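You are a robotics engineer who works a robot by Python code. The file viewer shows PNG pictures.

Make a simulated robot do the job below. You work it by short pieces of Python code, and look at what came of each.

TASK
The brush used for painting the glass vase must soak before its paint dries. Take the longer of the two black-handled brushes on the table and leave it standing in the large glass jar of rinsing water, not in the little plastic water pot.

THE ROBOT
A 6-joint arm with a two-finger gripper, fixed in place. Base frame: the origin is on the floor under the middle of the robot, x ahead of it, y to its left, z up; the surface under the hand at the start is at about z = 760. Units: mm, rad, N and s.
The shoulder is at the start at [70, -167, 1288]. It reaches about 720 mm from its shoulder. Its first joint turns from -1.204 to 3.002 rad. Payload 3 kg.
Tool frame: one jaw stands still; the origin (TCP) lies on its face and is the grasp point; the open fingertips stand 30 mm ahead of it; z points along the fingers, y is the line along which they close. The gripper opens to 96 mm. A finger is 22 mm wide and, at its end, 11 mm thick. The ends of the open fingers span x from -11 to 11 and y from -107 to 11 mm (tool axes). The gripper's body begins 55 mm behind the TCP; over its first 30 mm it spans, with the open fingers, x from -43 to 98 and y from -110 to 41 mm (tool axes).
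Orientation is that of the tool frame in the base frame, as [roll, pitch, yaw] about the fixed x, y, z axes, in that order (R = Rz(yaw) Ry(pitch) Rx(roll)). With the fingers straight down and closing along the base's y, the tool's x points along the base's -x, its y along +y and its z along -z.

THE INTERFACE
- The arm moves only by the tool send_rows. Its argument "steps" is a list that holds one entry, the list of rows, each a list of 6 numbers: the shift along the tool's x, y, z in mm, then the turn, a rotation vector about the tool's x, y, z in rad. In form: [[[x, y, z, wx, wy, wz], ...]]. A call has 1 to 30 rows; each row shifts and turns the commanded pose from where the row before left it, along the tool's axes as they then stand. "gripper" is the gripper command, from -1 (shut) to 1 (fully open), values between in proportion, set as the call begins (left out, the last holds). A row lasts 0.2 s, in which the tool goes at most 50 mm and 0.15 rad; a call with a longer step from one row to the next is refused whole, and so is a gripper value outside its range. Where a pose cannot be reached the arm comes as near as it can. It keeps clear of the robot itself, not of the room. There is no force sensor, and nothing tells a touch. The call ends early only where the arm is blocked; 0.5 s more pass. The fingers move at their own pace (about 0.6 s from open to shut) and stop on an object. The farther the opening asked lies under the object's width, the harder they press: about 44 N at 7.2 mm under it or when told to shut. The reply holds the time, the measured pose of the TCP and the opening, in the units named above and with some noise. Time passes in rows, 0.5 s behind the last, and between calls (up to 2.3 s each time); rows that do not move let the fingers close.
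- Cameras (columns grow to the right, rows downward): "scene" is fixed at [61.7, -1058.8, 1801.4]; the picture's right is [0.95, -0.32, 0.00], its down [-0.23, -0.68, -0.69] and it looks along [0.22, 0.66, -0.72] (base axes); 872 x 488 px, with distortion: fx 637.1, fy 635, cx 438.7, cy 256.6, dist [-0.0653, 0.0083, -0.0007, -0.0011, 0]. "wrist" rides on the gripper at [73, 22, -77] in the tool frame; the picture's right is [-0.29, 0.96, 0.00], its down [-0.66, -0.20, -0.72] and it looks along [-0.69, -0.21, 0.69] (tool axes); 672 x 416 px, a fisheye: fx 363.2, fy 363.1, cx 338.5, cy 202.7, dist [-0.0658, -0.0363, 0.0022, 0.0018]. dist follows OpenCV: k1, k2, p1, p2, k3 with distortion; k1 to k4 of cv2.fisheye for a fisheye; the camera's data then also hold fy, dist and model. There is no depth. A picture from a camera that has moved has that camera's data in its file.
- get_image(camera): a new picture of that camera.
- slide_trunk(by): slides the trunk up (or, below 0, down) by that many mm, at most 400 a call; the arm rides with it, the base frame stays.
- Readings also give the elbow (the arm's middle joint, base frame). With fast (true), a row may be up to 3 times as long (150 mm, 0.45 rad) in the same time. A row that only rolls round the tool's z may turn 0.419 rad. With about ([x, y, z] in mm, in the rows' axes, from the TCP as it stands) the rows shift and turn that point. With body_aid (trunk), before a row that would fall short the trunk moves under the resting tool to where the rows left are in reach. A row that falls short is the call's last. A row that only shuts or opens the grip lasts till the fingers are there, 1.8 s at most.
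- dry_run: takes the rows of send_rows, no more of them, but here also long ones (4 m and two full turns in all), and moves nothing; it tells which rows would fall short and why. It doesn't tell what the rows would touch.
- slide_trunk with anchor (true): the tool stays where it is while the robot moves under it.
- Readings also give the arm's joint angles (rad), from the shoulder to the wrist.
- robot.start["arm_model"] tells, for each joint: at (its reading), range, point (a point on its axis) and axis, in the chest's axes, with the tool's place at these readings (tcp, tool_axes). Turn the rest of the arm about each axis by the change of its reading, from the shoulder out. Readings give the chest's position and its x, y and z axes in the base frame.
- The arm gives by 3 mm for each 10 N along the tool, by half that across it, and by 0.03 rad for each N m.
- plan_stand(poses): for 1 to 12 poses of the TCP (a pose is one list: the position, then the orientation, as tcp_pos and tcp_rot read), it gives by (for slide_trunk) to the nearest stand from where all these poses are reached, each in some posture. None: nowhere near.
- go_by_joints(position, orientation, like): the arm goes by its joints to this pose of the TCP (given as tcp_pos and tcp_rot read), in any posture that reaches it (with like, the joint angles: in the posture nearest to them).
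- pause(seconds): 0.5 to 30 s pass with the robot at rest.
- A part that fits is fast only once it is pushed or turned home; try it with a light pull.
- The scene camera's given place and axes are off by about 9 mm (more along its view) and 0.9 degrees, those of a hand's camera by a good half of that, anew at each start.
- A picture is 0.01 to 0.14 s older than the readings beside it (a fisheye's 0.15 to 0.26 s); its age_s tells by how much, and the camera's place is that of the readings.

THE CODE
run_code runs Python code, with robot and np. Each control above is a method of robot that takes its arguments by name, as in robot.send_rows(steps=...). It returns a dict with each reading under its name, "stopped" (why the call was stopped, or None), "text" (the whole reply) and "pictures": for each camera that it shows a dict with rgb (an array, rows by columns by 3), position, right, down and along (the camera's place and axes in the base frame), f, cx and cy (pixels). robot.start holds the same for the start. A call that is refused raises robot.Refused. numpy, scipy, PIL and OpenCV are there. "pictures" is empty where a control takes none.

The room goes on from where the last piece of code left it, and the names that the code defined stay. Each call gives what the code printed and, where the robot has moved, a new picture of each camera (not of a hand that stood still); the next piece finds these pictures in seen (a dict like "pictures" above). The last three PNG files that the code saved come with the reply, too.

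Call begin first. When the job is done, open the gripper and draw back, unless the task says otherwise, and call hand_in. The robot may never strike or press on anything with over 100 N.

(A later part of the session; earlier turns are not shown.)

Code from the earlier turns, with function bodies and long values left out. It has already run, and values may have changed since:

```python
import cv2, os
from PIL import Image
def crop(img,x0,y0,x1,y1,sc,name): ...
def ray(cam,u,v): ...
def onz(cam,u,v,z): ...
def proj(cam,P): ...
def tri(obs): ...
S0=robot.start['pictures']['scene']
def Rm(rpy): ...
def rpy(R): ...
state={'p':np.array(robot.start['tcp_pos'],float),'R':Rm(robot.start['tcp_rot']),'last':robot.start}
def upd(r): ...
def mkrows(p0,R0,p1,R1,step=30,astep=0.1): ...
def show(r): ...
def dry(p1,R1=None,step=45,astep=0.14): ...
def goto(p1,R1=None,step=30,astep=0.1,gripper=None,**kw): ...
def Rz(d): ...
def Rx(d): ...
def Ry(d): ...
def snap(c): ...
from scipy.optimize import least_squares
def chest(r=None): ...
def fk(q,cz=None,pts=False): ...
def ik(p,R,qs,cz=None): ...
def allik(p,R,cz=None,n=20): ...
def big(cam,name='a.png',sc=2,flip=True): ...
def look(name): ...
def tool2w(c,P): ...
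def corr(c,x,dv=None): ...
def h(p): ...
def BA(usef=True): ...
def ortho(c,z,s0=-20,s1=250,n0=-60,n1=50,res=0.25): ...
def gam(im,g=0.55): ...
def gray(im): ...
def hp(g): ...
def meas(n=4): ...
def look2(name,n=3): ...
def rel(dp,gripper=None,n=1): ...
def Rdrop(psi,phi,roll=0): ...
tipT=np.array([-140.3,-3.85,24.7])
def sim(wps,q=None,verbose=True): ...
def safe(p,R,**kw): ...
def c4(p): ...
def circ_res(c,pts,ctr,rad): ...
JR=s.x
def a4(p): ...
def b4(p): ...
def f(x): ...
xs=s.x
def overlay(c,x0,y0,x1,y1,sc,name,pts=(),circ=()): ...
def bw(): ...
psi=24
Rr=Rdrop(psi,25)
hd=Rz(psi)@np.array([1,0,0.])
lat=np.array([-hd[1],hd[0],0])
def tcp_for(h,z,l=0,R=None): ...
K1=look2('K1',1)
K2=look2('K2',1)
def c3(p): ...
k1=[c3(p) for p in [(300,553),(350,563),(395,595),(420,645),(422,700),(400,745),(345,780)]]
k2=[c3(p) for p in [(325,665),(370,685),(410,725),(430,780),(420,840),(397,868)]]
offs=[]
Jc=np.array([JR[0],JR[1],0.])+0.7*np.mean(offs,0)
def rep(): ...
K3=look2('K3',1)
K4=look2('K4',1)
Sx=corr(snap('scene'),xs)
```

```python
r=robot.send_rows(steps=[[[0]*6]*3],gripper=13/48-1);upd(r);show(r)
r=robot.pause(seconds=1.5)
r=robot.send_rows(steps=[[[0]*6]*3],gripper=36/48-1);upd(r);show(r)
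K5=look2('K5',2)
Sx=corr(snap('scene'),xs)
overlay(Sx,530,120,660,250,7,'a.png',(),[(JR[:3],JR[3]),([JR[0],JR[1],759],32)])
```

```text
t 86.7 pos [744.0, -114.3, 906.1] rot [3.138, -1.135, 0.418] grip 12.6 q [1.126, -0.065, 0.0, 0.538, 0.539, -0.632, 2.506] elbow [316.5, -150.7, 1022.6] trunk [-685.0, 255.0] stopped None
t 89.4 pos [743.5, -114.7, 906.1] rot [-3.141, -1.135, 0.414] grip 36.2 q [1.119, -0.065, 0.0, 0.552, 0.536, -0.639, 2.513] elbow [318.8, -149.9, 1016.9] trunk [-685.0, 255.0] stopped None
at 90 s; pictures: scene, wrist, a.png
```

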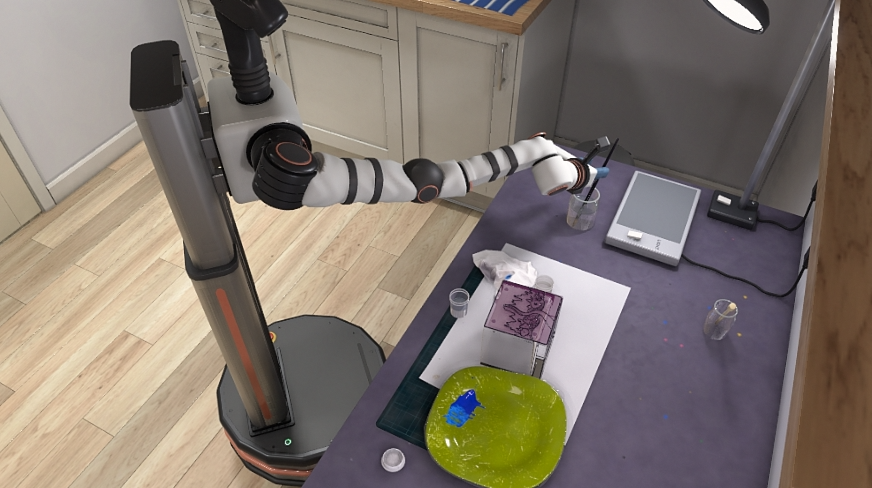

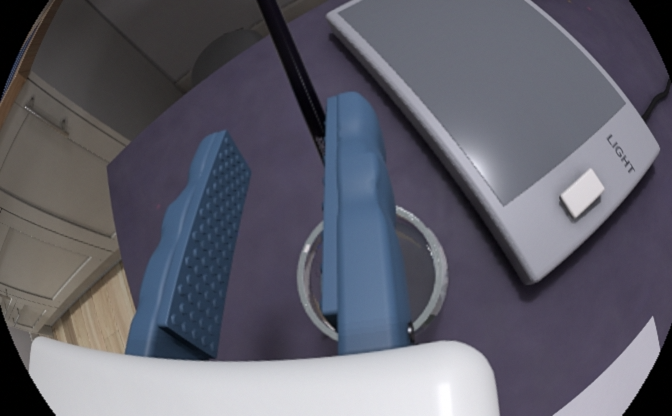

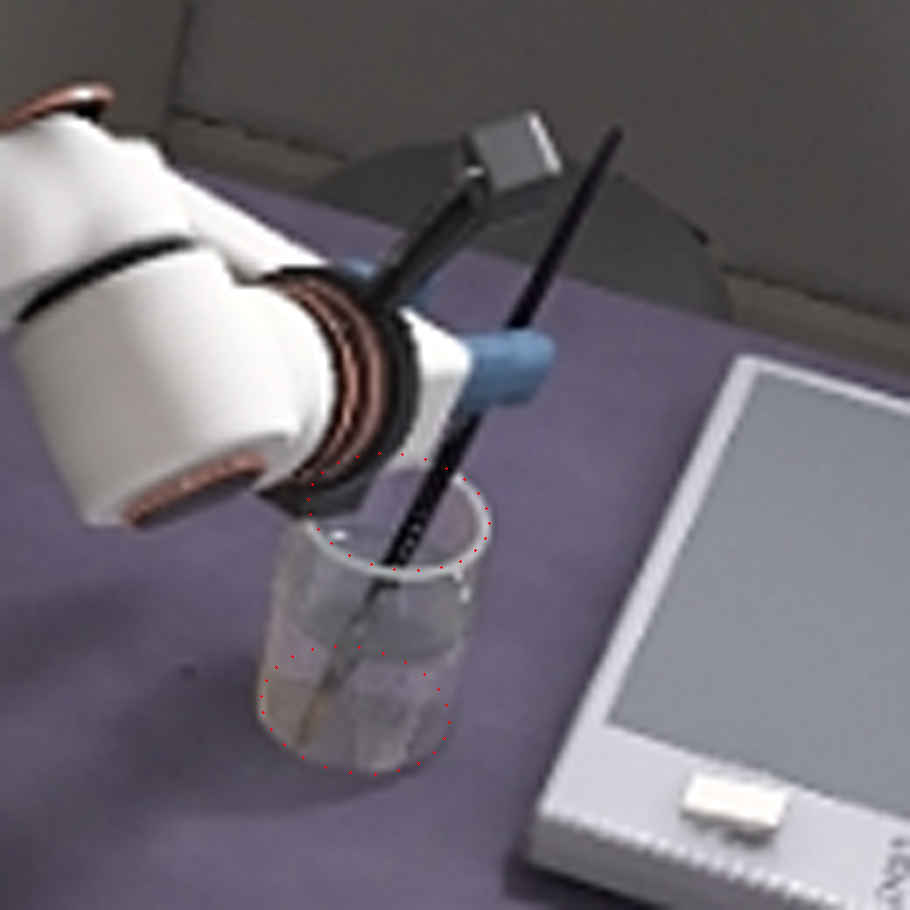

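```python
p=state['p']+Rr[:,1]*4-Rr[:,2]*12
safe(p,Rr,step=4)
p=state['p']+Rr[:,1]*4-Rr[:,2]*45+np.array([0,0,15])
safe(p,Rr,step=10)
K6=look2('K6',2);big(K6,'b.png')
Sx=corr(snap('scene'),xs)
overlay(Sx,530,120,660,250,7,'a.png',(),[(JR[:3],JR[3]),([JR[0],JR[1],759],32)])
```

```text
t 91.6 pos [736.8, -121.7, 912.4] rot [-3.136, -1.136, 0.421] grip 36.2 q [1.031, -0.049, 0.0, 0.733, 0.51, -0.735, 2.557] elbow [309.2, -152.6, 1000.7] trunk [-685.0, 255.0] stopped None
t 93.2 pos [700.6, -142.6, 945.0] rot [-3.132, -1.133, 0.409] grip 36.2 q [0.846, -0.021, 0.0, 1.194, 0.429, -0.986, 2.705] elbow [283.9, -163.6, 954.5] trunk [-685.0, 255.0] stopped None
at 94 s; pictures: scene, wrist, b.png, a.png
```

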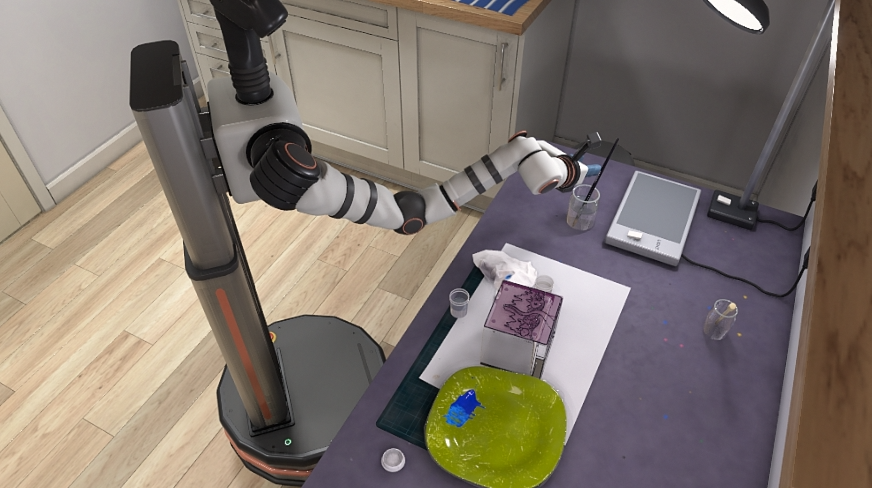

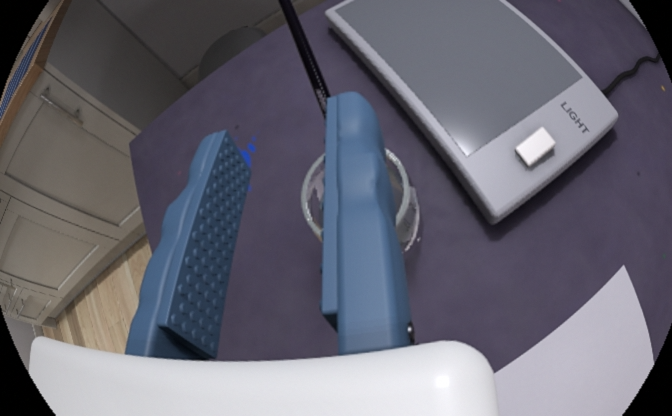

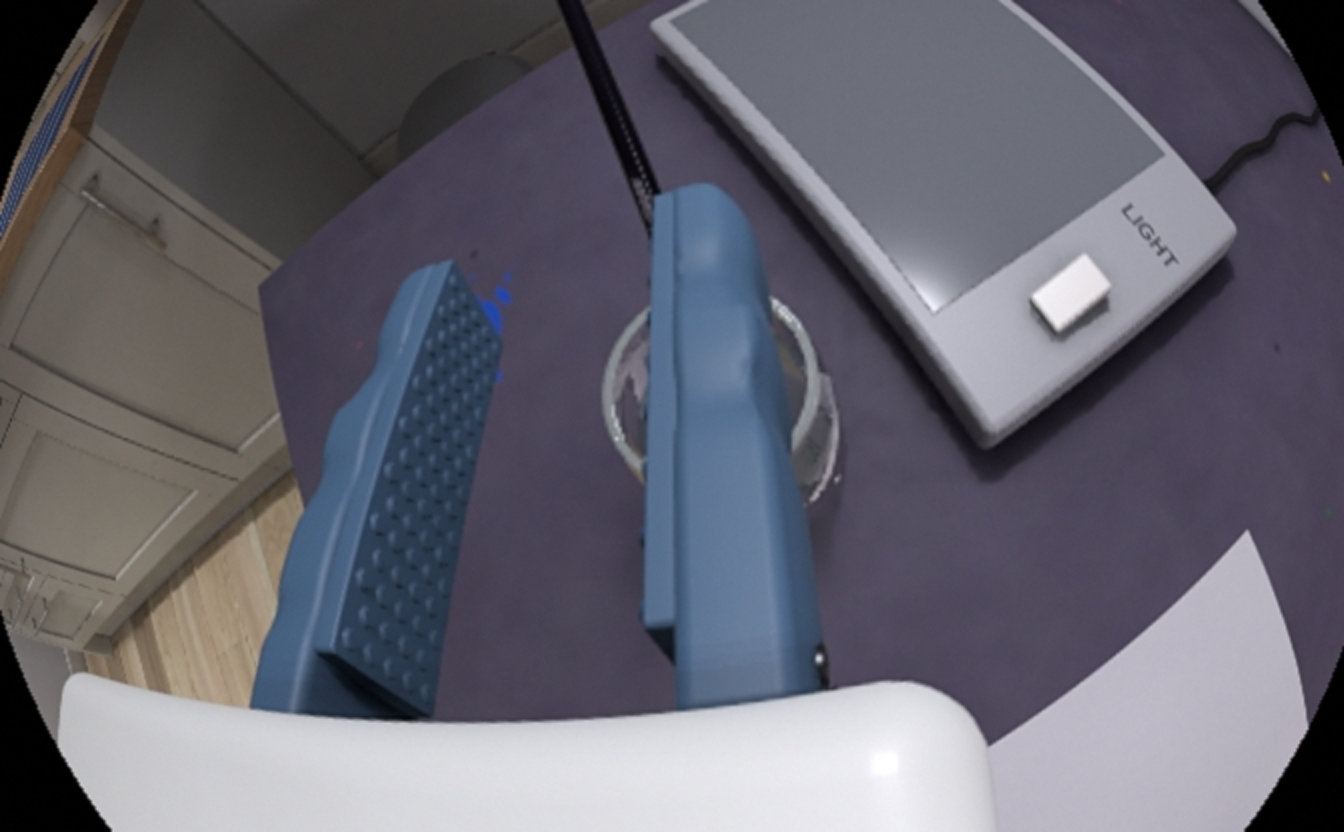

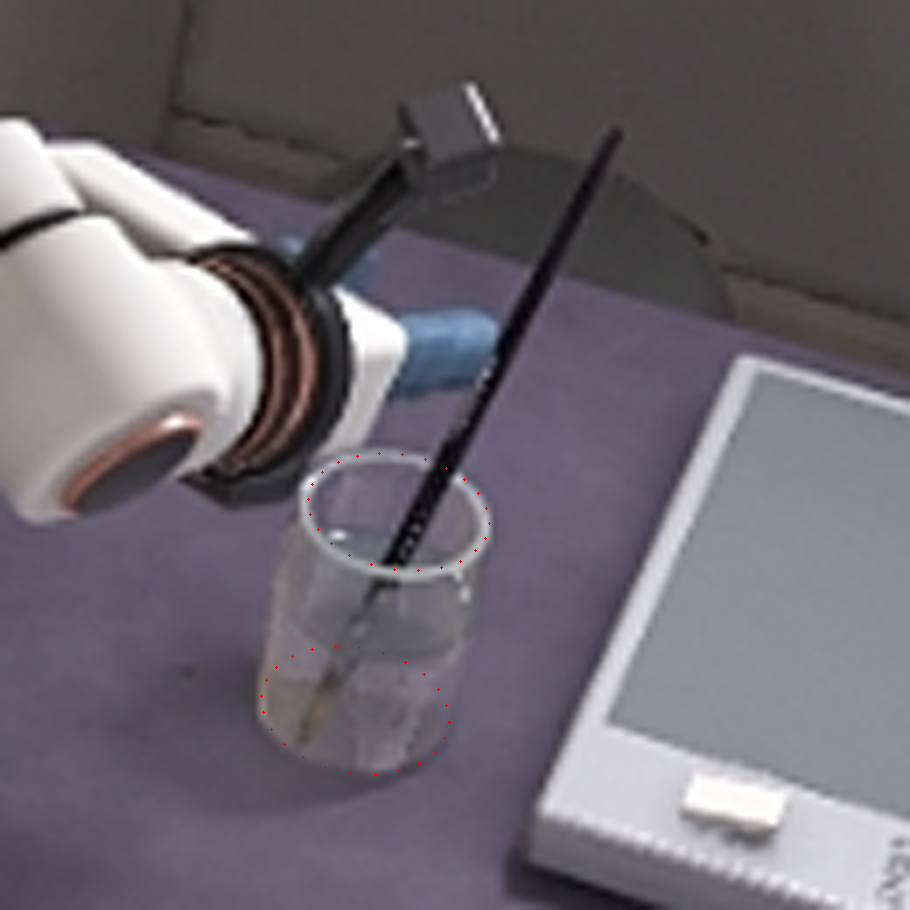

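```python
safe([650,-165,1010],Rdrop(27,25),step=15)
r=robot.slide_trunk(by=70);upd(r);show(r)
safe([590,-185,1050],Rdrop(28,35),step=15,gripper=1)
robot.pause(seconds=5)
K7=look2('K7',1);big(K7,'b.png')
Sx=corr(snap('scene'),xs)
overlay(Sx,530,120,660,250,7,'a.png',(),[(JR[:3],JR[3]),([JR[0],JR[1],759],32)])
A=S0['rgb'][130:488,360:820];B=Sx['rgb'][130:488,360:820]
D=np.clip(np.abs(A.astype(int)-B.astype(int))*3,0,255).astype(np.uint8)
Image.fromarray(np.hstack([A,B,D])).save('c.png')
```

```text
t 95.9 pos [649.8, -164.7, 1008.2] rot [3.134, -1.132, 0.474] grip 36.2 q [0.777, 0.075, 0.0, 1.58, 0.511, -1.293, 2.801] elbow [272.1, -188.1, 942.5] trunk [-685.0, 255.0] stopped None
t 97.3 pos [651.9, -164.9, 1078.1] rot [3.134, -1.132, 0.474] grip 36.2 q [0.78, 0.077, 0.0, 1.576, 0.513, -1.293, 2.8] elbow [273.0, -185.4, 1009.1] trunk [-755.0, 185.0] stopped None
t 98.7 pos [588.2, -186.3, 1050.3] rot [3.135, -0.96, 0.499] grip 96.1 q [0.637, 0.169, 0.0, 1.831, 0.559, -1.546, 2.876] elbow [246.9, -210.9, 985.5] trunk [-755.0, 185.0] stopped None
at 104 s; pictures: scene, wrist, b.png, a.png, c.png
```

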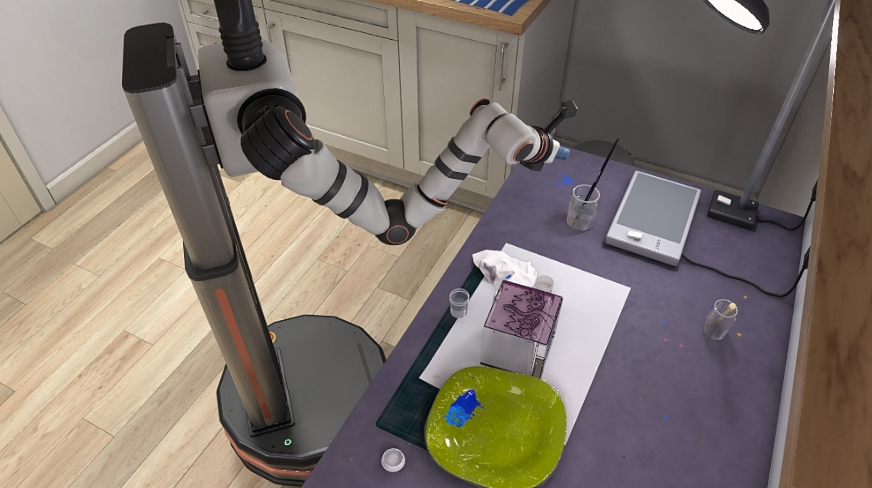

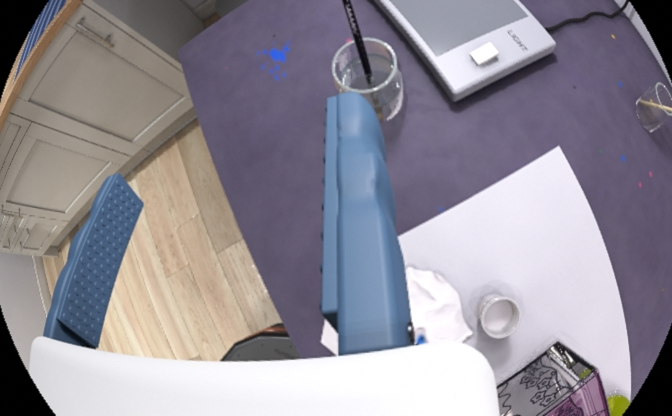

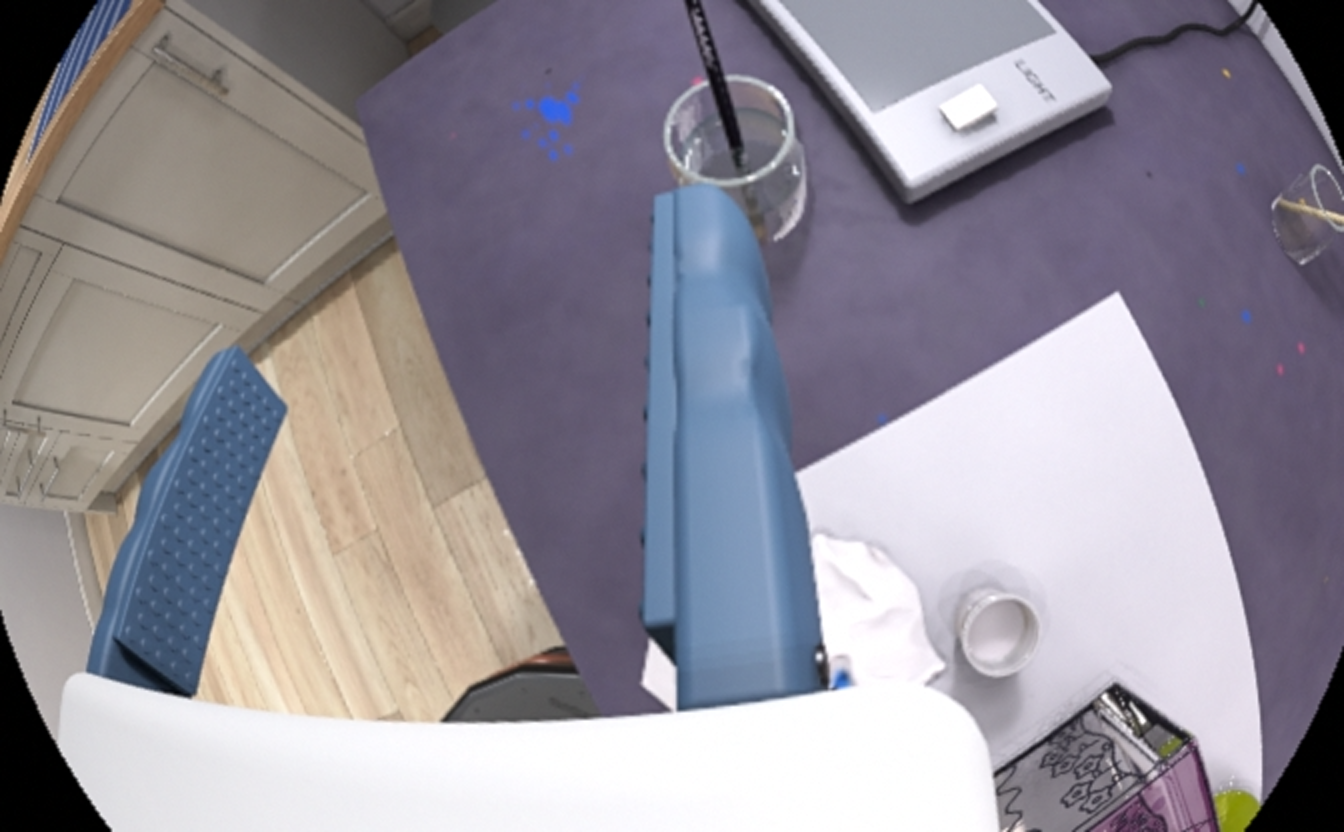

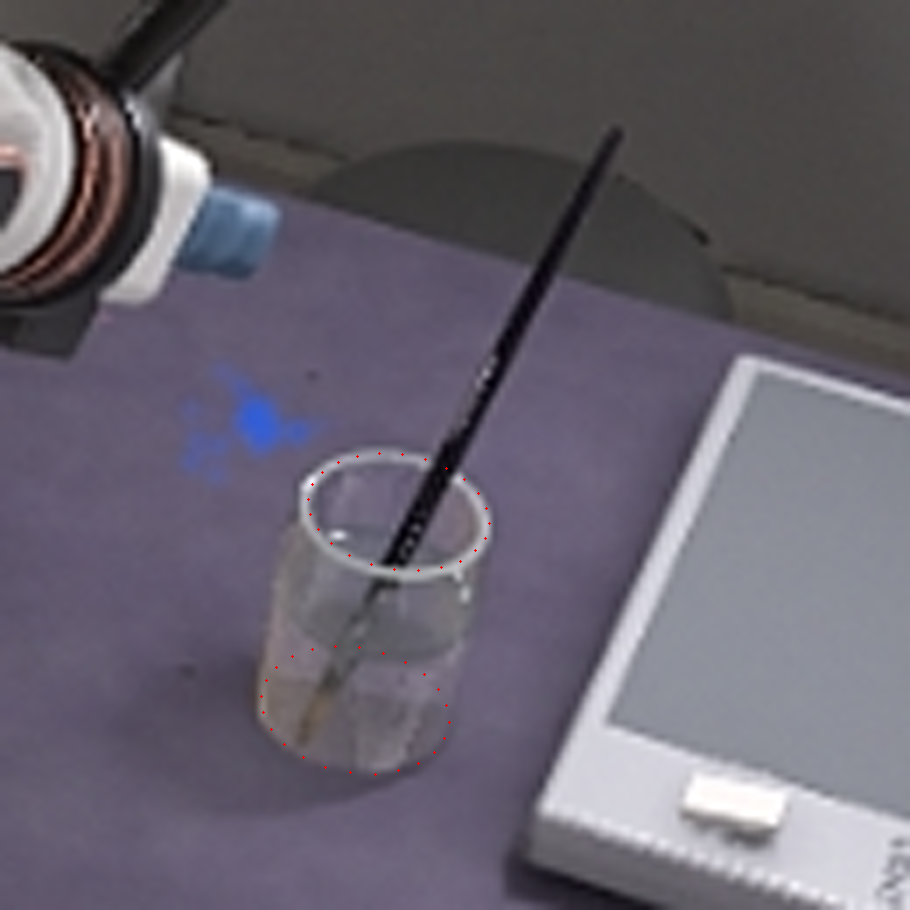

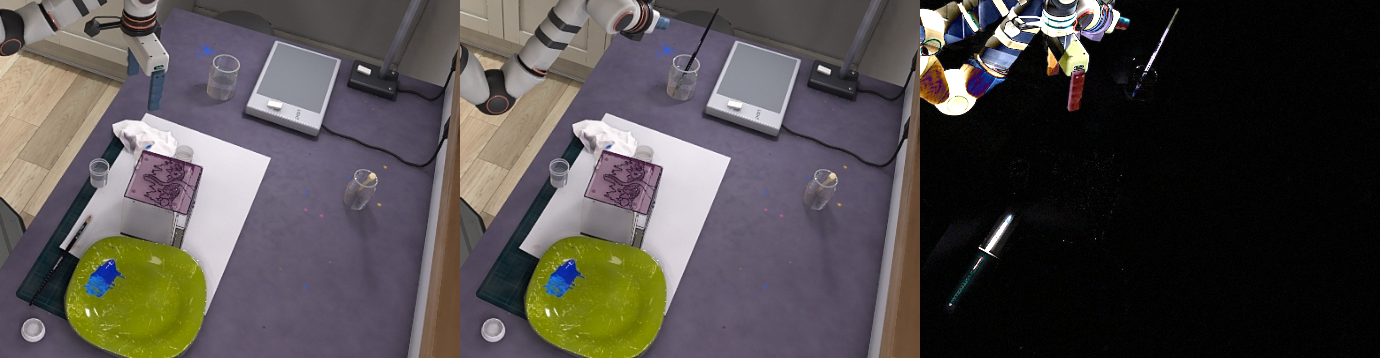

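```python
A=S0['rgb'][335:415,400:480];B=Sx['rgb'][335:415,400:480]
Image.fromarray(cv2.resize(np.hstack([A,B]),None,fx=8,fy=8,interpolation=cv2.INTER_CUBIC)).save('a.png')
```

```text
at 104 s; pictures: a.png
```

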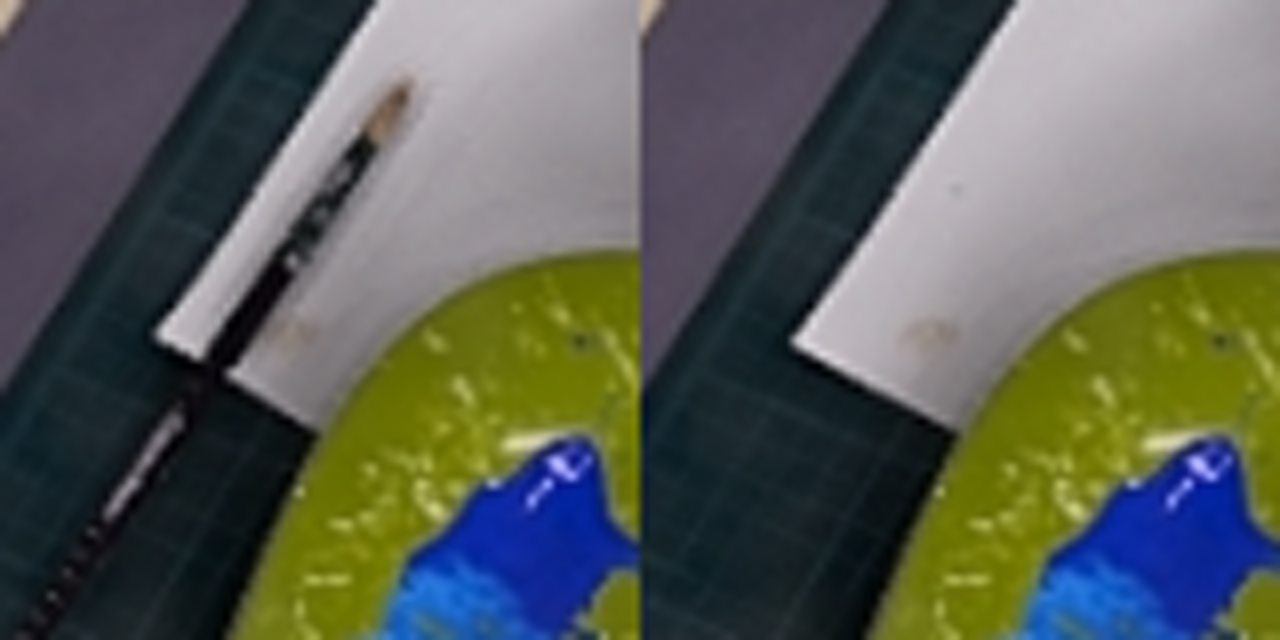

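Request:
hand_in()

```text
Handed in.
```

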